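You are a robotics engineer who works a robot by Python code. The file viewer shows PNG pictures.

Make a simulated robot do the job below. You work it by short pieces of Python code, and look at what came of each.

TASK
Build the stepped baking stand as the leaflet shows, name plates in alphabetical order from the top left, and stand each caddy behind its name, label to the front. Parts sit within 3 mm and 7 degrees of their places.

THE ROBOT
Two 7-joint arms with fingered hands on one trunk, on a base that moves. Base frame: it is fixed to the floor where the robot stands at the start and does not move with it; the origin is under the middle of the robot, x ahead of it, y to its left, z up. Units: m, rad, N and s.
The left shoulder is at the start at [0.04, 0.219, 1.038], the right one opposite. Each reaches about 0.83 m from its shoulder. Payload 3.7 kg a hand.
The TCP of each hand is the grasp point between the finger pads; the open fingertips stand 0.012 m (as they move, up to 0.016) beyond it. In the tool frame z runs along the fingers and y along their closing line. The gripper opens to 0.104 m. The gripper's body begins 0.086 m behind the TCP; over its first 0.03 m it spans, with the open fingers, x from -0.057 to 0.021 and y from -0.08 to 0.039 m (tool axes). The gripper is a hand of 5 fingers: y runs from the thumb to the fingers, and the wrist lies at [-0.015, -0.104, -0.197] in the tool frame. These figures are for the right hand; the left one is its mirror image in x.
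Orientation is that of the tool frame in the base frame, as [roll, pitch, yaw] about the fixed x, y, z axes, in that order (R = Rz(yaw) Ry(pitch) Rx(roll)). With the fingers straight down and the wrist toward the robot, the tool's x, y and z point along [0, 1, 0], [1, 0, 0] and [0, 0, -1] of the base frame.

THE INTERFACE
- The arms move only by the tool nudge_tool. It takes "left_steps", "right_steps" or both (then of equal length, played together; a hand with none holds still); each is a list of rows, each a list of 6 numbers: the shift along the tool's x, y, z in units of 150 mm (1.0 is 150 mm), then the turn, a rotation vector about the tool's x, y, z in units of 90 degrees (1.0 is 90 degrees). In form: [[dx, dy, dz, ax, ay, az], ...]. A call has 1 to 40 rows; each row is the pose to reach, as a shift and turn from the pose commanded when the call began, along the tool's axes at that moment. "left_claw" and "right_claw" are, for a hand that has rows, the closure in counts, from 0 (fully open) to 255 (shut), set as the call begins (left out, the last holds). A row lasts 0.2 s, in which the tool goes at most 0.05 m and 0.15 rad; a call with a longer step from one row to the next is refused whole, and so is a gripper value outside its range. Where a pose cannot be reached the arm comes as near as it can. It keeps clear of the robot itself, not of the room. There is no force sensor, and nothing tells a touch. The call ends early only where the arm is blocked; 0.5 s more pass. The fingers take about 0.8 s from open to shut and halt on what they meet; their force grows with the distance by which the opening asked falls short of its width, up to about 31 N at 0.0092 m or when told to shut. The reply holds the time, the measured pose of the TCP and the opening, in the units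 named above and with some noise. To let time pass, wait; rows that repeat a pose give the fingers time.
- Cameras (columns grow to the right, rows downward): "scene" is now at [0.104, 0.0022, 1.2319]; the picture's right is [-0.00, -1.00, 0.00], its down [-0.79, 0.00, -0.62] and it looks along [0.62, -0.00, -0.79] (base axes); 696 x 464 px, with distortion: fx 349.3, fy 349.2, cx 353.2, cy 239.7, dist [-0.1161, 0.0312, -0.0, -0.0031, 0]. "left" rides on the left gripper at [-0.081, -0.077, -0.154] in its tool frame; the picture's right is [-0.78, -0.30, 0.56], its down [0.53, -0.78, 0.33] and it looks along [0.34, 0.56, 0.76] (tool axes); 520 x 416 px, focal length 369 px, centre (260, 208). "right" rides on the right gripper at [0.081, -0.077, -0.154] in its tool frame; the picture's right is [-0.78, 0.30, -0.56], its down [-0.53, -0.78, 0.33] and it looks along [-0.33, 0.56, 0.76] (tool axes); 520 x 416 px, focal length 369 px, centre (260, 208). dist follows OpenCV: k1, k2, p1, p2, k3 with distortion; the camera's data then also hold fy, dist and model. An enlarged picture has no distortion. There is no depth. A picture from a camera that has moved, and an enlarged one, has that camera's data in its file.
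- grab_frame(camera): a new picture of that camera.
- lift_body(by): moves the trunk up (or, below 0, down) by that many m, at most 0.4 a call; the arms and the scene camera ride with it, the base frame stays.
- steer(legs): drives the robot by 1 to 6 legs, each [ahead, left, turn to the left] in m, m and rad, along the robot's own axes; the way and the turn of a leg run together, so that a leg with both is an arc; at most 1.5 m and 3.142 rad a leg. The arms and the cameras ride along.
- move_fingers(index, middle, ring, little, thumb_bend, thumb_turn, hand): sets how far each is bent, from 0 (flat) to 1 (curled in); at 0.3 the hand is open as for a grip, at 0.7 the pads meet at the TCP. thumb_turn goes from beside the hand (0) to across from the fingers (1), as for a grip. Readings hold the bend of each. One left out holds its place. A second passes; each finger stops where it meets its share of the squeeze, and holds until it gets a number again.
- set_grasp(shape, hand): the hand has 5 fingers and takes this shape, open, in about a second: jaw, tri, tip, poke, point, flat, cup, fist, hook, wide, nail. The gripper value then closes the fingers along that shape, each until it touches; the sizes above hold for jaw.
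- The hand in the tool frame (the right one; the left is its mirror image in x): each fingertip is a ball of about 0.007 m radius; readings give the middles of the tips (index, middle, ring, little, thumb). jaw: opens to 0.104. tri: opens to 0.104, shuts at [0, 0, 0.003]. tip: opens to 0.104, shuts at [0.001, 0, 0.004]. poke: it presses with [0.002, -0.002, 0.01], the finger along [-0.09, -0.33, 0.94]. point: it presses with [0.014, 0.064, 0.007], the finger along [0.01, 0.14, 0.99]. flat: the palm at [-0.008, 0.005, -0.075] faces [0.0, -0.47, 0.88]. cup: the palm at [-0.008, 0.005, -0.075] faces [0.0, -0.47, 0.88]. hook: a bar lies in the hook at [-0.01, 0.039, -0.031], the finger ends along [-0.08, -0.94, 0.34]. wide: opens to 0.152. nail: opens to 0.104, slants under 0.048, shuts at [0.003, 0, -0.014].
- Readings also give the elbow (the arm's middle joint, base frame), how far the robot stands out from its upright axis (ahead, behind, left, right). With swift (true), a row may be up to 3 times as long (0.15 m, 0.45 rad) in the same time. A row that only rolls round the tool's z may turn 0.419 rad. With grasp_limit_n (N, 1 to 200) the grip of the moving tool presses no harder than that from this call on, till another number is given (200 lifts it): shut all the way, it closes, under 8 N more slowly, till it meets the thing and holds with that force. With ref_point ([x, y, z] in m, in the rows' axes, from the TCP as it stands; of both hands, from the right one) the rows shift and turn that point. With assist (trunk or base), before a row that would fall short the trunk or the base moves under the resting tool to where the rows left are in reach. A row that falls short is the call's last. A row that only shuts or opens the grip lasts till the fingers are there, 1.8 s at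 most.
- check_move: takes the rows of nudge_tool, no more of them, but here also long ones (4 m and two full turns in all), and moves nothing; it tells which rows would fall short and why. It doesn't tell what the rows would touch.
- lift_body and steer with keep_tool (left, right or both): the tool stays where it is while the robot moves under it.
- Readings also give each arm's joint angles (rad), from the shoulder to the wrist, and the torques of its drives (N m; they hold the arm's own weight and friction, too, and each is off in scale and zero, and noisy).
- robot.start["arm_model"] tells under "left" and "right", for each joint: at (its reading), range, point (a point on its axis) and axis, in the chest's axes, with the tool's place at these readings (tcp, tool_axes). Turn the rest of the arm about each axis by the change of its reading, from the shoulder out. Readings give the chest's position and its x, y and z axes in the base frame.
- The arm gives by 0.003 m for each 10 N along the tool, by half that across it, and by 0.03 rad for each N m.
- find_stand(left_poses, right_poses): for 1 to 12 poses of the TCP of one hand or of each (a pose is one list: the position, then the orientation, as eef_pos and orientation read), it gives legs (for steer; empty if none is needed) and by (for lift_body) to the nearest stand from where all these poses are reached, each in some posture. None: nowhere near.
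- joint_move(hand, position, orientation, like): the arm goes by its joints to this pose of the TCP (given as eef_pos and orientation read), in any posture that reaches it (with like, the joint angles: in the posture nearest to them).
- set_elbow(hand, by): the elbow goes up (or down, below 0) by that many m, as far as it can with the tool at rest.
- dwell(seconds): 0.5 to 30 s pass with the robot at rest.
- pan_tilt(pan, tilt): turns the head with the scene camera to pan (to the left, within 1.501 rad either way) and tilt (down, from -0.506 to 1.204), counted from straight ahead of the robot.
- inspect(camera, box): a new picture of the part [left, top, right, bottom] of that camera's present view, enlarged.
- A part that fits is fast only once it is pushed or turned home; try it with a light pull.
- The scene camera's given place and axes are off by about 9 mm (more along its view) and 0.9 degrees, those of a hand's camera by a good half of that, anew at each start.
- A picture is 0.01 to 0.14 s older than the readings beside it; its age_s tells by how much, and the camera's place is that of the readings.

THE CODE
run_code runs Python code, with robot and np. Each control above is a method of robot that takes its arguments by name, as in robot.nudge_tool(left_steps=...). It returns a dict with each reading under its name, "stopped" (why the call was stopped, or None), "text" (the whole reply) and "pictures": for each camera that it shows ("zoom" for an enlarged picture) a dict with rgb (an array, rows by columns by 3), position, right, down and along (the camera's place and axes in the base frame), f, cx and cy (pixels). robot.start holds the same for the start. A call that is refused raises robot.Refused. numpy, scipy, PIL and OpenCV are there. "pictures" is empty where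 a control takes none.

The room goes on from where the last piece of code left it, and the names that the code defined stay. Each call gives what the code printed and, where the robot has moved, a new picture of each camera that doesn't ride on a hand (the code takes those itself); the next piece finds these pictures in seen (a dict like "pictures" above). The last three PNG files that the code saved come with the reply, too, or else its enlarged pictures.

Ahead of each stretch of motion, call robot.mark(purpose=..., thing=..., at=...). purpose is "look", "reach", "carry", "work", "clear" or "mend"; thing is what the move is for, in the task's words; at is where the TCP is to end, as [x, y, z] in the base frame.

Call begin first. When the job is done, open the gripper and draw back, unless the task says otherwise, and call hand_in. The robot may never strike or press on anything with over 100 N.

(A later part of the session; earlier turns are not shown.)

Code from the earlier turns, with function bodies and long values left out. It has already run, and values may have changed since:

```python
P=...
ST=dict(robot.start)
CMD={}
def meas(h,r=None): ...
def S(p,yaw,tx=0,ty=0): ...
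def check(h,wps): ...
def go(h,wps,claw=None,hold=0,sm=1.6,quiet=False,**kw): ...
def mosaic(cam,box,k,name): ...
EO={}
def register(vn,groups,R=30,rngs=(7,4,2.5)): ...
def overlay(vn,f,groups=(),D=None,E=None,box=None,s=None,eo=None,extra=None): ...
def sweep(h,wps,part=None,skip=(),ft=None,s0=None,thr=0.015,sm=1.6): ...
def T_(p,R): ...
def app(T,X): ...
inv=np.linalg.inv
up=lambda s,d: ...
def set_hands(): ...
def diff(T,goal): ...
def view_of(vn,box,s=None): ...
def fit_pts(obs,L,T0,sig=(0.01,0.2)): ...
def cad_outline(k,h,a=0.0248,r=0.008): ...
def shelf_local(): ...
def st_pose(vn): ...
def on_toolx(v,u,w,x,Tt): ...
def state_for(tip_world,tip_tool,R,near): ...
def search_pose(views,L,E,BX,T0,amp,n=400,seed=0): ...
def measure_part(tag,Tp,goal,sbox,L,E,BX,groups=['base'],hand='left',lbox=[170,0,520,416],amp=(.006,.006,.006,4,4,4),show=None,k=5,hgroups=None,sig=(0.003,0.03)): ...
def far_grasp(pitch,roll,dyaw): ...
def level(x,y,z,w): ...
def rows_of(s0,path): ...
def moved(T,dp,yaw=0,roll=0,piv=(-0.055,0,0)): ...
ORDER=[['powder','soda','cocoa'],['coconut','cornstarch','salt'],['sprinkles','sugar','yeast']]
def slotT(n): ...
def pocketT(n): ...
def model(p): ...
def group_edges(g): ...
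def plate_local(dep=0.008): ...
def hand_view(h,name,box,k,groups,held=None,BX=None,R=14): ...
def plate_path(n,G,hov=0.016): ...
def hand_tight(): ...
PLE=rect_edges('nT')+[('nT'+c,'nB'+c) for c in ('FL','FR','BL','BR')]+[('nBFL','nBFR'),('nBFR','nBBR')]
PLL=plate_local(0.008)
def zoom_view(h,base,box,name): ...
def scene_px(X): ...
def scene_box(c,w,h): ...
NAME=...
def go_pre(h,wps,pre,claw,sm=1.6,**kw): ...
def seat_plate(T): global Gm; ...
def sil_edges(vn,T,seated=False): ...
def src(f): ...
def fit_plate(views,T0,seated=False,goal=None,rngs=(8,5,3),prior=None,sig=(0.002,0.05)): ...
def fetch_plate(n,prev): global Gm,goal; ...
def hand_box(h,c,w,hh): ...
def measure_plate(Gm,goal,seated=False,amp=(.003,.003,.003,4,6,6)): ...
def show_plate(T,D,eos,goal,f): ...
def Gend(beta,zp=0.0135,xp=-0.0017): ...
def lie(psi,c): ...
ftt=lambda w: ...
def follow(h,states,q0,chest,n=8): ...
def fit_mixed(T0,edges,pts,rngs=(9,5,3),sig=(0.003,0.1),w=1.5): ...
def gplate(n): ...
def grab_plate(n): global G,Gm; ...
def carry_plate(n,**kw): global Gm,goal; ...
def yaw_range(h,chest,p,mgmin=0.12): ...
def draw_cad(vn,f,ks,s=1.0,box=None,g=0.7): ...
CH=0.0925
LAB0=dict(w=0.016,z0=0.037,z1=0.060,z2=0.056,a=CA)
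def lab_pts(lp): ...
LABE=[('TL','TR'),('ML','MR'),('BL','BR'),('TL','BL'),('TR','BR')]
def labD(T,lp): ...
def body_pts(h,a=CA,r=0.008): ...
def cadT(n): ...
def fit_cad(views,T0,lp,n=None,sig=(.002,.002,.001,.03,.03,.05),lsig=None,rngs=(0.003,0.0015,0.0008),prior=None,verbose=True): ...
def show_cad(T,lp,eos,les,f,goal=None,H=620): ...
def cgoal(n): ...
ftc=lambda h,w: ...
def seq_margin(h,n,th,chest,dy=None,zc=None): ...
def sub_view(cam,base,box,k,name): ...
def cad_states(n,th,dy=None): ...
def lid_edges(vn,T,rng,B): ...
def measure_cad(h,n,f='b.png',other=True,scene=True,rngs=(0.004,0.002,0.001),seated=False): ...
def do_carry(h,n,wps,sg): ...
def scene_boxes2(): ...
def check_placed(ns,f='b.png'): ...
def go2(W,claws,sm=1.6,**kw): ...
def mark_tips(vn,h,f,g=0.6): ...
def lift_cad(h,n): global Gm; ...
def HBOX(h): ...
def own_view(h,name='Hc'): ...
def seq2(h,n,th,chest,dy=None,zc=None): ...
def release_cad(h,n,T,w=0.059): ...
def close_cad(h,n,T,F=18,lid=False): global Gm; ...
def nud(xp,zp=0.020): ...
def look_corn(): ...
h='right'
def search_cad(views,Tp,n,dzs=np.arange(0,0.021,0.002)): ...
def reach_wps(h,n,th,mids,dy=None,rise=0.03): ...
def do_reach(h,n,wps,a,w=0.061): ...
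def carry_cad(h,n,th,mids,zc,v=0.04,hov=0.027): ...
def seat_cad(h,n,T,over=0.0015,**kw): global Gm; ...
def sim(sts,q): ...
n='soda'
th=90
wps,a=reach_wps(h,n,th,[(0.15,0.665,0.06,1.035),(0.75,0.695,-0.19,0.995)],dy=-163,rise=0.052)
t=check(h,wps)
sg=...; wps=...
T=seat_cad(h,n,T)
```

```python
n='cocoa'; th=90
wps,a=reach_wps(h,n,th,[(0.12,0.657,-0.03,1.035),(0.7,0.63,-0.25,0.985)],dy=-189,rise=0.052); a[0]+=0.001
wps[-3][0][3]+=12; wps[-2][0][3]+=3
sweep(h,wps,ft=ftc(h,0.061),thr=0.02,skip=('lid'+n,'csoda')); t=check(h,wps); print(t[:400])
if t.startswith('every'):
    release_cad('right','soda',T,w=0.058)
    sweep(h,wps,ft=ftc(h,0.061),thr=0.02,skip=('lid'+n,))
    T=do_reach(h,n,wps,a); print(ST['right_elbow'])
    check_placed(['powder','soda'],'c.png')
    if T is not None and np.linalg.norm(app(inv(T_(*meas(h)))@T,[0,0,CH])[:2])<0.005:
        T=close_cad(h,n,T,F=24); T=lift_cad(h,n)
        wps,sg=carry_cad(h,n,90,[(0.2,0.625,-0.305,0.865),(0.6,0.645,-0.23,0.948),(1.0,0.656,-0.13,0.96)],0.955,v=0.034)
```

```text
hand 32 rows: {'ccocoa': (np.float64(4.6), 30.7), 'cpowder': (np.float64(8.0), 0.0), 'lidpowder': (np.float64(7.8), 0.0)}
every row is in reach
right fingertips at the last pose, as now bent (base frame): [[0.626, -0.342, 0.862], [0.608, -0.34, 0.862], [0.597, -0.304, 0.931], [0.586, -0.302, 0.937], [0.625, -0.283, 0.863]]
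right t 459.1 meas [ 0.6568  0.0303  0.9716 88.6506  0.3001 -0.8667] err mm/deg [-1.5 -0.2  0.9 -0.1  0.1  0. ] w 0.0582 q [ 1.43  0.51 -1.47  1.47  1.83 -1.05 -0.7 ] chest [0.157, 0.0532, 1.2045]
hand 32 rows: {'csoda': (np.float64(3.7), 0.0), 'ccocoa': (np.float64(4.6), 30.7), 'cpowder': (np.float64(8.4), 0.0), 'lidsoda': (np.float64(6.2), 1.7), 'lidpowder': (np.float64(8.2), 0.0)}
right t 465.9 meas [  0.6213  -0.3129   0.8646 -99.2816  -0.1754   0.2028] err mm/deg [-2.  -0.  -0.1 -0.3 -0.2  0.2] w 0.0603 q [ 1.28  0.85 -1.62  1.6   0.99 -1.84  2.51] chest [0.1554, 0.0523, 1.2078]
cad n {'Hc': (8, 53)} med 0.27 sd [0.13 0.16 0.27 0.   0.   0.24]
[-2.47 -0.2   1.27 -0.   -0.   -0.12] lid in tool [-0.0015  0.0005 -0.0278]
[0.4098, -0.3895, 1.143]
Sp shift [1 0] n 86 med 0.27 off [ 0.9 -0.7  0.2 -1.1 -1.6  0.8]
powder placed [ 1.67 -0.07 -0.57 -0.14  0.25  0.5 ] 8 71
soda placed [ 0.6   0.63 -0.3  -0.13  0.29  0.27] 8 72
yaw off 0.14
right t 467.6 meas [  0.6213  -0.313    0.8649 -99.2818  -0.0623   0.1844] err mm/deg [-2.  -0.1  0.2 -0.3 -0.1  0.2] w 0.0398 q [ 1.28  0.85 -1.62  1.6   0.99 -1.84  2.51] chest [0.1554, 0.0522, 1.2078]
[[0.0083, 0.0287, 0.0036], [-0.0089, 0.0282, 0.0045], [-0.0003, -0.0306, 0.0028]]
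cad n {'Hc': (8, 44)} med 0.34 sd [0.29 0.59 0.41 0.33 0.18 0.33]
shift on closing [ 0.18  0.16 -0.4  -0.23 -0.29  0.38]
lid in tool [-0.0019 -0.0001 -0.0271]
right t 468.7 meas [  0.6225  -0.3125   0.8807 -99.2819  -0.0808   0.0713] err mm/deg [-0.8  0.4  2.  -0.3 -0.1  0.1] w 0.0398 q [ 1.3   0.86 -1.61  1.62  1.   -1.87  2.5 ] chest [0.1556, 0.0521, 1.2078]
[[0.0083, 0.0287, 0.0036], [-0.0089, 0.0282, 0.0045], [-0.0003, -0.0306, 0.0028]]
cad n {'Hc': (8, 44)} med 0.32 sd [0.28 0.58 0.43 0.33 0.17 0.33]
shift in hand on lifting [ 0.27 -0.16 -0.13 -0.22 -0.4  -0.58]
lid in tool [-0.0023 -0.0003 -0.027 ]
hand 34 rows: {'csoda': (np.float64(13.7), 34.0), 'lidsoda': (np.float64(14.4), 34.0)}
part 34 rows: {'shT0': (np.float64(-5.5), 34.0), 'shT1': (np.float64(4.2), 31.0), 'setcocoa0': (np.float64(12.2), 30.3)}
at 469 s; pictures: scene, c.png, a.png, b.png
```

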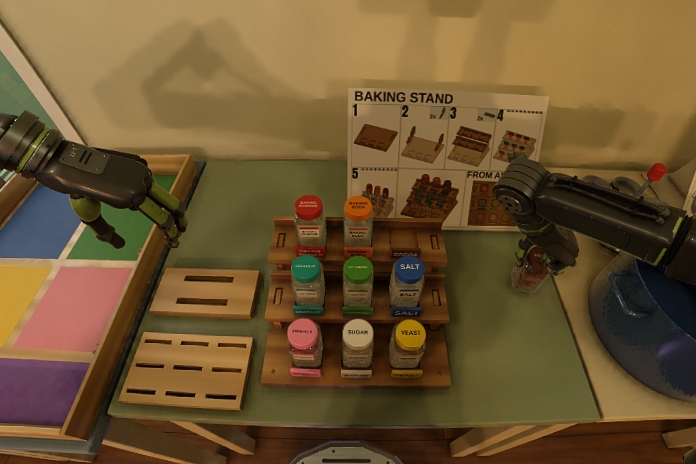

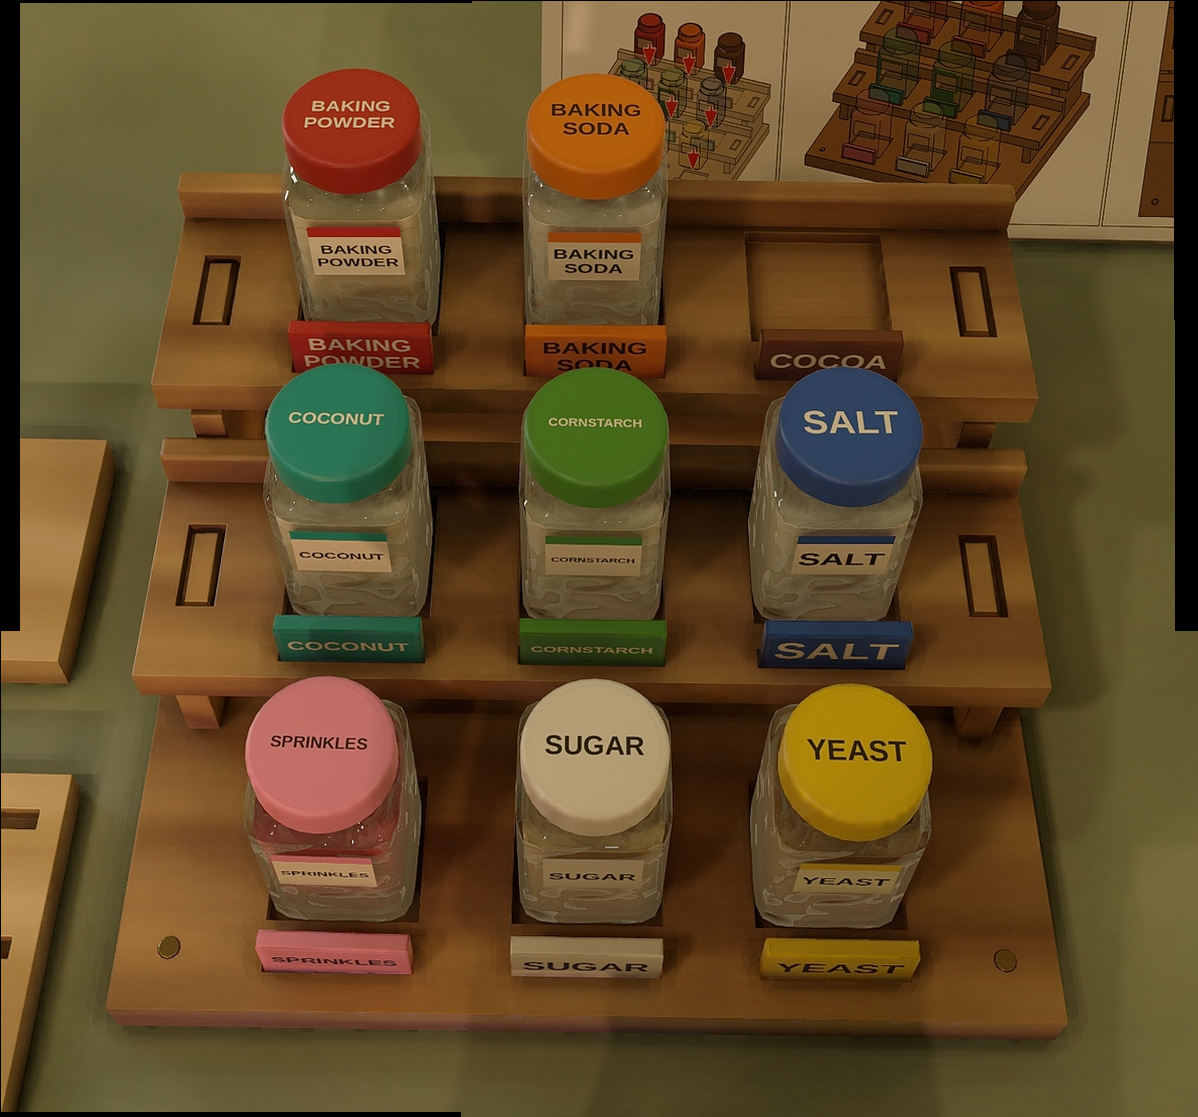

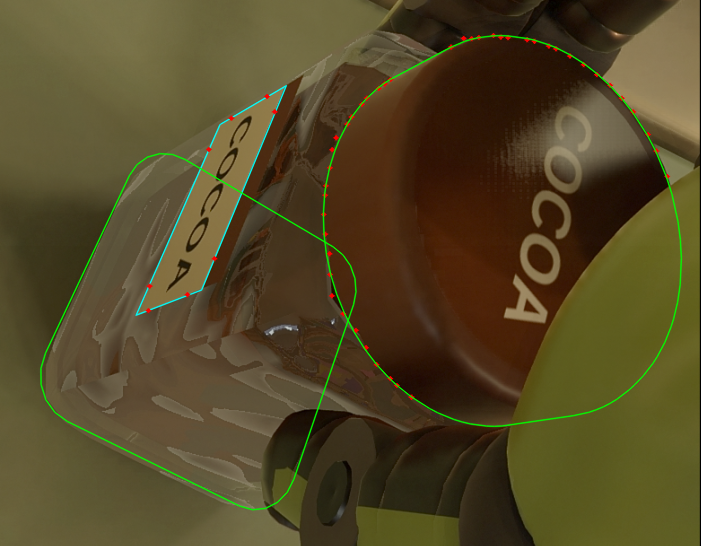

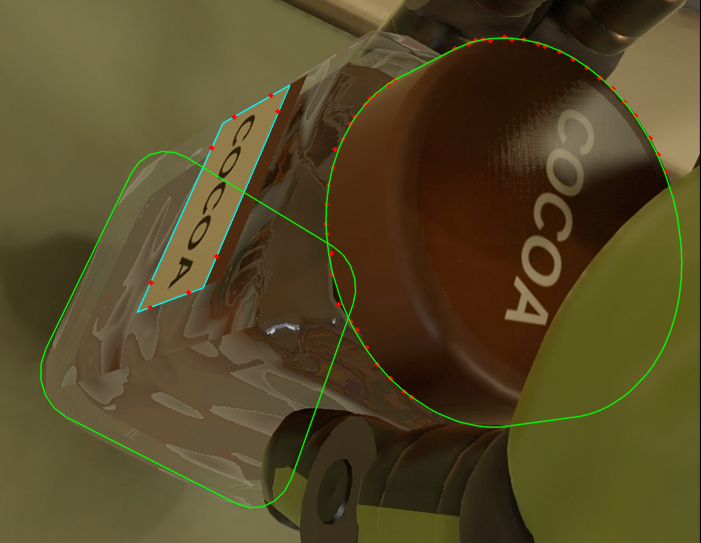

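```python
for w_ in wps[-2:]: w_[0][0]+=0.002
if do_carry(h,n,wps,sg): T=measure_cad(h,n)
```

```text
right t 475.2 meas [ 0.6548 -0.0518  0.9936 89.5643 -0.0973 -0.8014] err mm/deg [-2.1  1.3  0.3 -0.2  0.2  0.1] w 0.0393 q [ 1.51  0.7  -1.52  1.52  1.99 -1.11 -0.87] chest [0.1565, 0.0534, 1.2056]
[[0.0094, 0.0279, 0.0037], [-0.0089, 0.0282, 0.0045], [-0.0003, -0.0306, 0.0028]]
Hp shift [0 0] n 50 med 0.27 off [ 0.5 -0.   0.4  0.1 -2.  -1.5]
Sp shift [0 0] n 80 med 0.24 off [ 1.  -0.3  0.  -0.6 -1.7  0.8]
Op shift [-2  1] n 50 med 0.35 off [ 0.6  0.9  0.4  3.9  1.8 -0.2]
cad n {'Hc': (8, 44), 'Sc': (8, 57), 'Oc': (8, 33)} med 0.37 sd [0.26 0.41 0.12 0.29 0.19 0.36]
cocoa to goal [-1.39  1.06 25.39 -0.23  0.37  0.89] vs expected [-0.57 -0.85  0.34 -0.3   0.22  0.76]
at 475 s; pictures: scene, b.png
```

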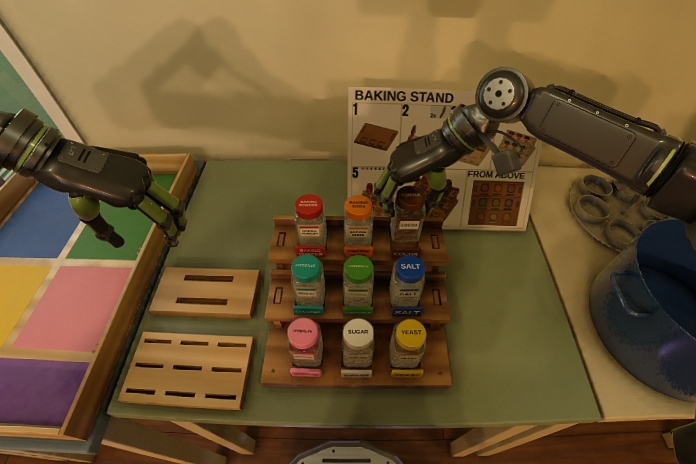

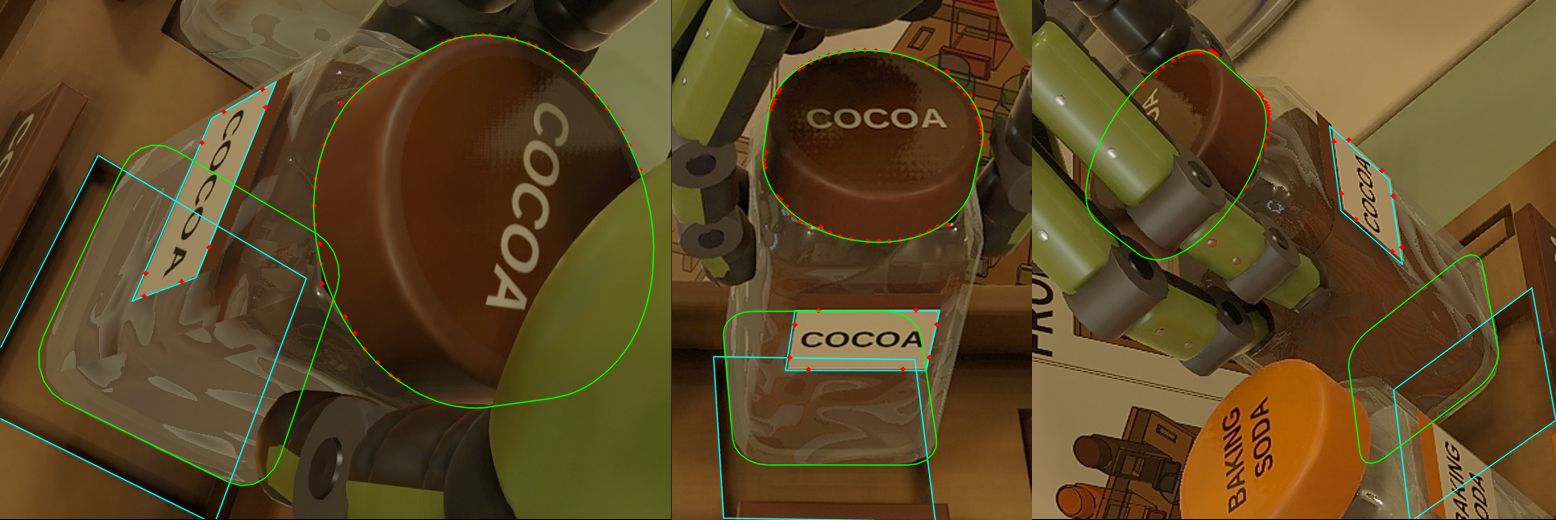

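```python
T[0,3]+=0.0005; T[1,3]+=0.0003
T=seat_cad(h,n,T)
```

```text
right t 476.9 meas [ 0.6551 -0.0552  0.9694 88.5899 -0.1222 -1.2579] err mm/deg [-2.2 -0.5  3.  -0.3  0.  -0. ] w 0.039 q [ 1.46  0.71 -1.53  1.52  1.96 -1.07 -0.87] chest [0.156, 0.0536, 1.2057]
Hp shift [-5  4] n 48 med 0.41 off [ 1.   0.3  2.   3.8 -1.8 -1. ]
Sp shift [1 0] n 76 med 0.22 off [ 0.9 -0.4  0.1 -0.8 -1.7  0.5]
Op shift [-2  1] n 54 med 0.35 off [ 0.4  1.2  0.4  4.3  2.3 -0.5]
cad n {'Hc': (8, 44), 'Sc': (8, 46), 'Oc': (6, 33)} med 0.29 sd [0.26 0.39 0.12 0.28 0.19 0.31]
cocoa to goal [-0.62 -1.18  0.76 -0.43  0.51  0.1 ] vs expected [-1.35 -0.65  0.44 -0.37  0.53  0.09]
at 477 s; pictures: scene, c.png
```

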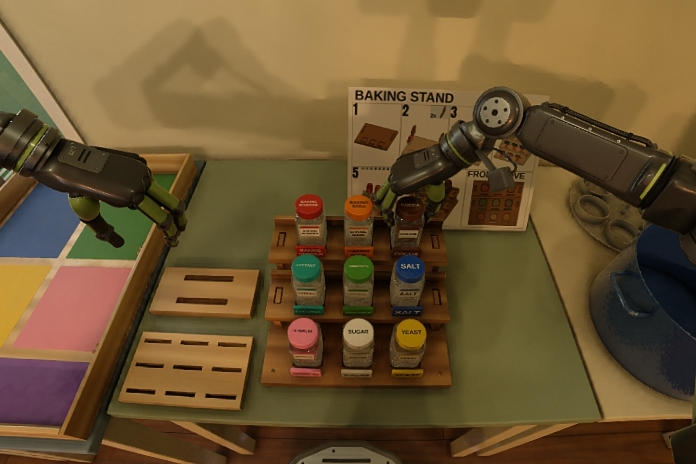

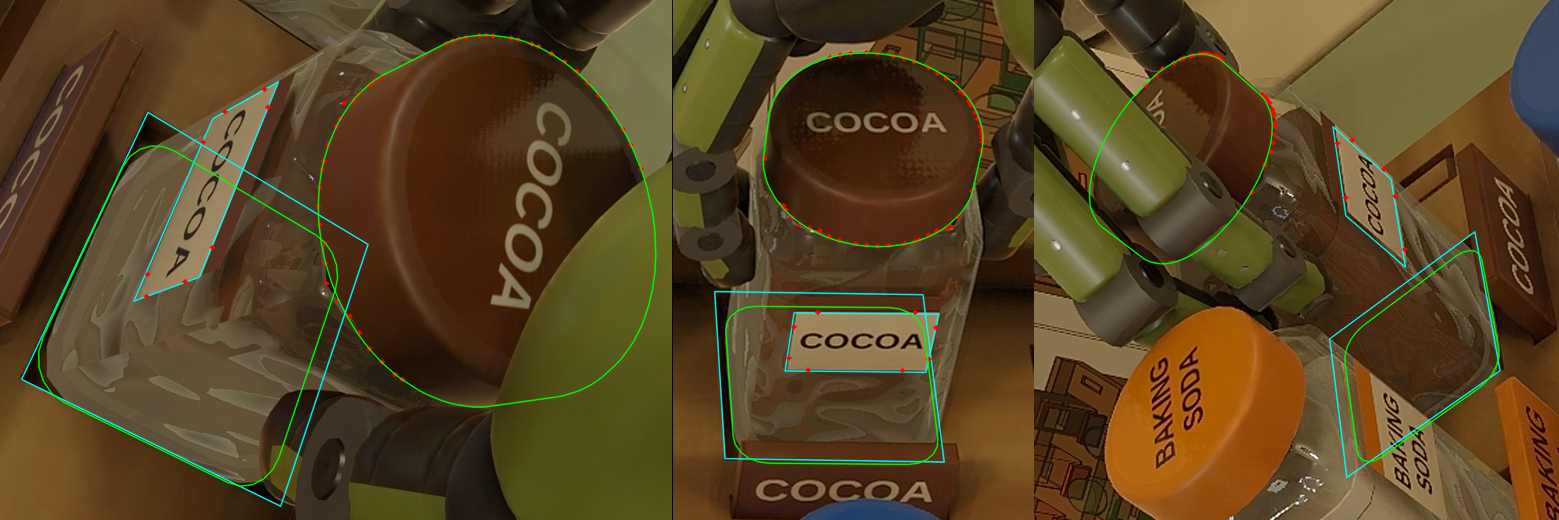

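```python
c=CMD[h].copy(); sR=S([0.50,-0.28,1.08],72)
w1=[(up(c,0.056),0.015)]; m=c*0.8+sR*0.2; m[2]=1.06
sweep(h,w1+[(m,0.04),(sR,0.046)],ft=ftc(h,0.058),thr=0.015,skip=('ccocoa','lidcocoa')); t=check(h,w1+[(m,0.04),(sR,0.046)]); print(t[:30])
if t.startswith('every'):
    release_cad('right','cocoa',T,w=0.058)
    robot.mark(purpose='clear',thing='caddy COCOA',at=sR[:3].round(4).tolist())
    r=go(h,w1+[(m,0.04)],sm=1.2)
    r=go2({'right':[(sR,0.046)],'left':[(CMD['left'],0.04)]},{'right':0,'left':0})
    for k in ('Hp','Op','Sp'):
        for i in range(6): P[f'{k}_{i}']=0.
    set_hands(); mosaic('scene',scene_box(np.array([0.56,0.03,0.88]),230,230),6,'Sp'); register('Sp',['base','M','U'],R=10); EO.pop('Sp')
    hand_view('right','Hp',[0,0,420,300],3,['base','M','U'],R=10); hand_view('left','Op',[100,0,520,300],3,['base','M','U'],R=10); hand_tight()
    for row in ORDER:
        for m_ in row:
            LABE[0]=('TL','TR') if m_=='sugar' else ('ML','MR')
            Tq,l,eos,les=fit_cad(['Sp','Hp','Op'],cgoal(m_),LAB0,m_,sig=(.002,.002,.002,.02,.02,.05),rngs=(0.003,0.0015,0.001),verbose=False); print(m_,diff(Tq,cgoal(m_)),{k:(len(eos[k]),int(les[k][1].sum())) for k in eos})
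    D={};E=[]
    for m_ in NAME:
        D.update({m_+k:app(slotT(m_),v) for k,v in PLL.items()}); E+=[(m_+a_,m_+b_) for a_,b_ in PLE[:4]]
    overlay('Sp','a.png',D=D,E=E,eo=[],s=1.0); overlay('Hp','b.png',D=D,E=E,eo=[],s=1.0); overlay('Op','c.png',D=D,E=E,eo=[],s=1.0)
```

```text
hand 12 rows: {'csoda': (np.float64(11.4), 0.0), 'lidsoda': (np.float64(11.3), 0.0)}
every row is in reach
right fi
right t 478.4 meas [ 0.656  -0.0543  0.9714 88.7028 -0.3424 -0.9665] err mm/deg [-1.3  0.4  2.  -0.2 -0.2  0.3] w 0.0586 q [ 1.47  0.71 -1.53  1.52  1.96 -1.07 -0.87] chest [0.1562, 0.0535, 1.2056]
right t 480.3 meas [ 0.6267 -0.1012  1.061  85.4957 -0.2246 -0.9594] err mm/deg [ 0.9 -1.4  1.  -0.  -0.1  0. ] w 0.0584 q [ 1.65  0.88 -1.49  1.67  2.04 -1.21 -0.75] chest [0.1571, 0.0532, 1.2001]
right t 482.7 meas [ 0.4989 -0.2808  1.0822 71.9179 -0.069   0.0828] err mm/deg [-1.1 -0.8  2.2 -0.1 -0.1  0.1] w 0.0995 q [ 1.63  1.57 -1.36  1.98  2.15 -1.37 -0.82] chest [0.156, 0.0524, 1.2002]
left t 482.7 meas [  0.5281   0.3103   1.0713 -82.0358   0.0733  -0.279 ] err mm/deg [-1.9  0.3  1.3 -0.   0.1 -0.3] w 0.1029 q [ 1.86  1.34 -1.67  1.98  2.16 -1.25 -0.82] chest [0.156, 0.0524, 1.2002]
Sp shift [1 0] n 84 med 0.35 off [ 1.4  0.2 -0.1  0.2 -2.5  0.6]
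Hp shift [1 1] n 74 med 0.29 off [ 0.9 -1.4 -1.8 -2.8 -3.   1.9]
Op shift [-2  2] n 88 med 0.27 off [ 0.5 -0.3 -1.1  0.8  0.6 -1.8]
powder [ 0.3  -0.45  1.32 -0.14  0.13  0.65] {'Sp': (8, 72), 'Hp': (8, 64), 'Op': (0, 0)}
soda [-0.67  0.98  1.12  0.02  0.49  0.64] {'Sp': (8, 72), 'Hp': (8, 72), 'Op': (8, 72)}
cocoa [ 0.27 -0.43  0.66  0.64  0.02  1.13] {'Sp': (8, 72), 'Hp': (4, 35), 'Op': (6, 69)}
coconut [-1.44 -0.24  1.12 -0.25  0.37 -1.09] {'Sp': (8, 72), 'Hp': (6, 44), 'Op': (8, 72)}
cornstarch [-1.81  0.23  1.38  0.15  0.38  0.2 ] {'Sp': (8, 72), 'Hp': (6, 72), 'Op': (4, 72)}
salt [-0.4   1.17  1.37  0.13  0.53  1.27] {'Sp': (8, 72), 'Hp': (8, 72), 'Op': (4, 72)}
sprinkles [-0.62  0.4   0.68 -0.3   0.26 -1.57] {'Sp': (8, 72), 'Hp': (0, 29), 'Op': (0, 72)}
sugar [ 0.04 -0.99  1.06  0.09  0.06  0.38] {'Sp': (8, 72), 'Hp': (0, 68), 'Op': (0, 71)}
yeast [-0.35  1.22  1.09  0.16  0.11  0.41] {'Sp': (8, 72), 'Hp': (0, 72), 'Op': (0, 72)}
at 483 s; pictures: scene, a.png, b.png, c.png
```

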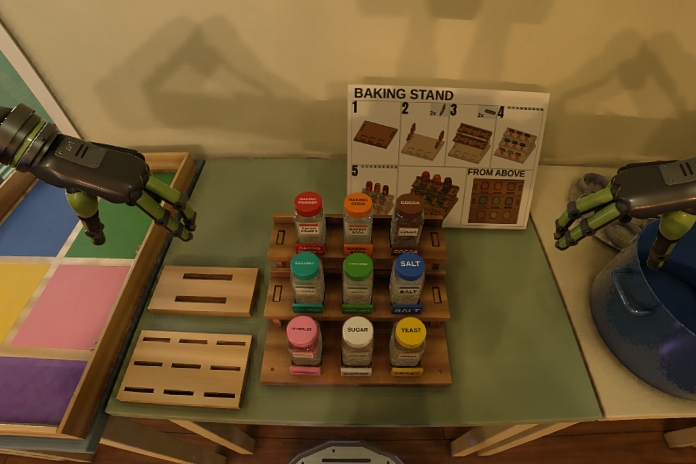

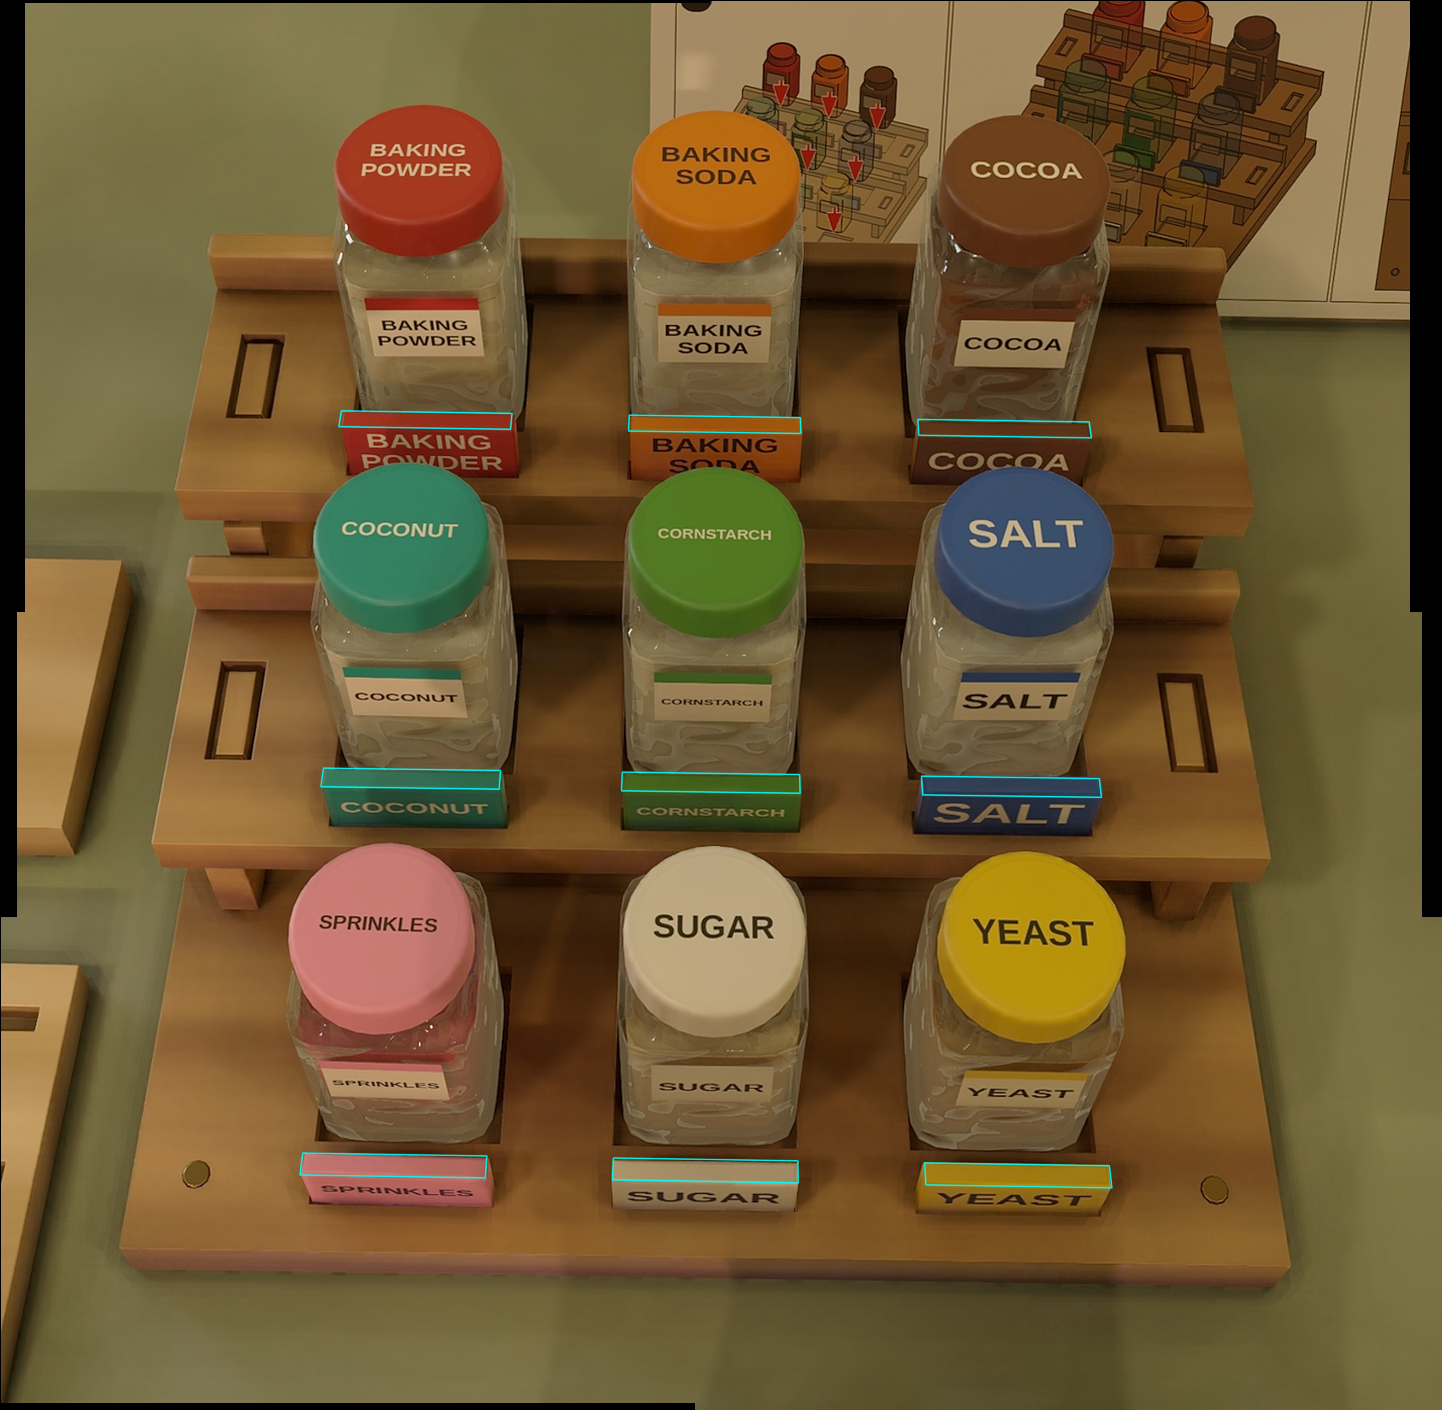

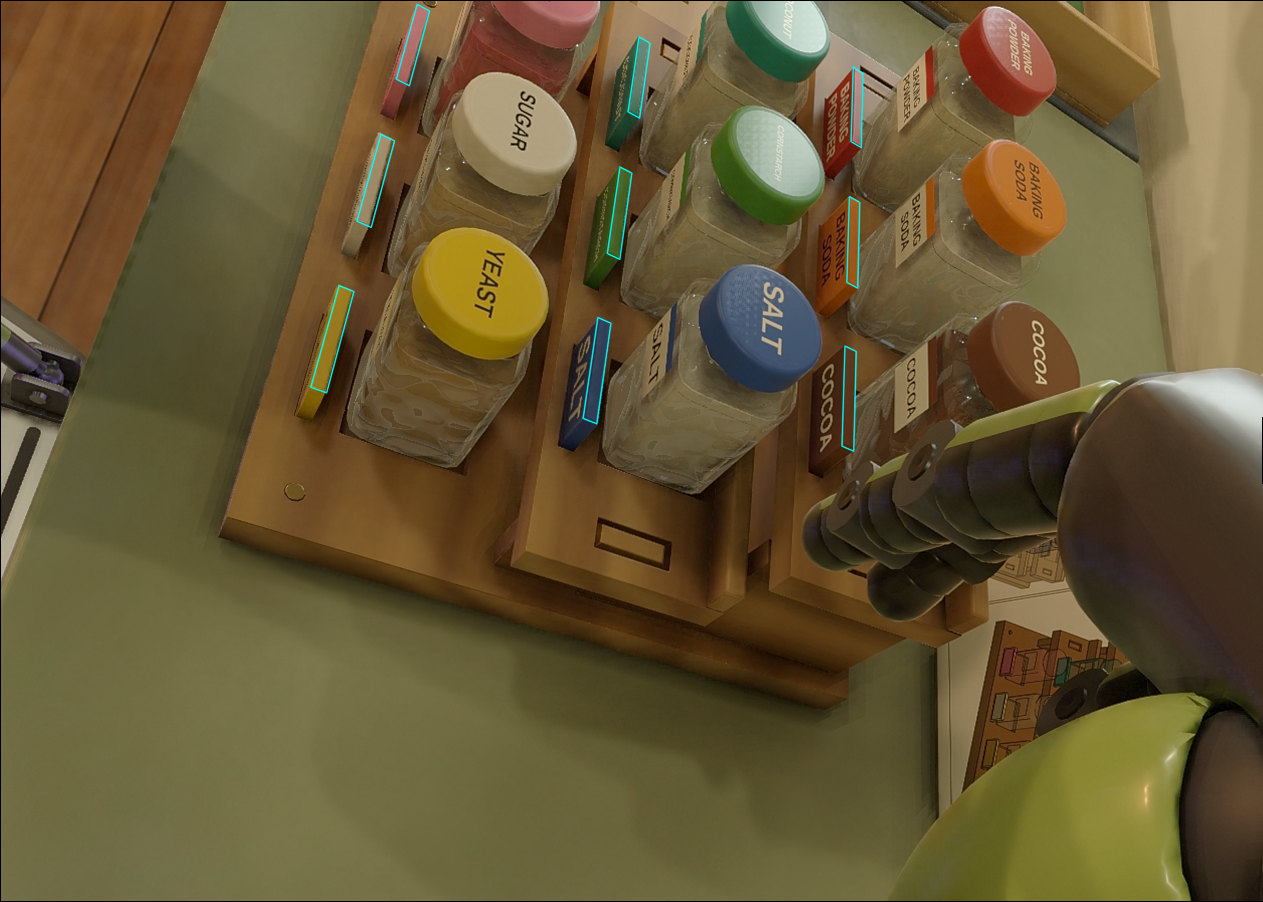

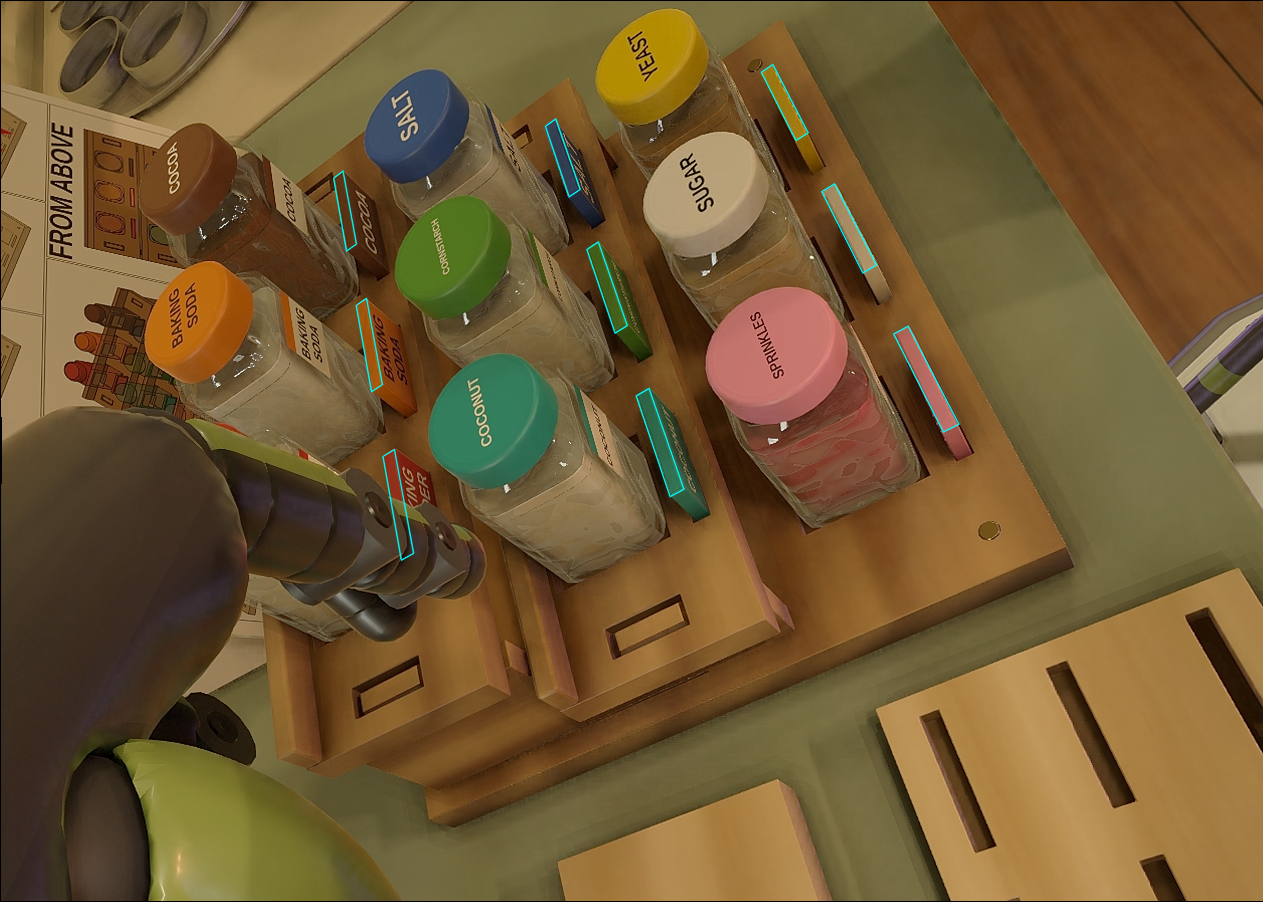

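Request:
hand_in()

```text
Handed in.
```

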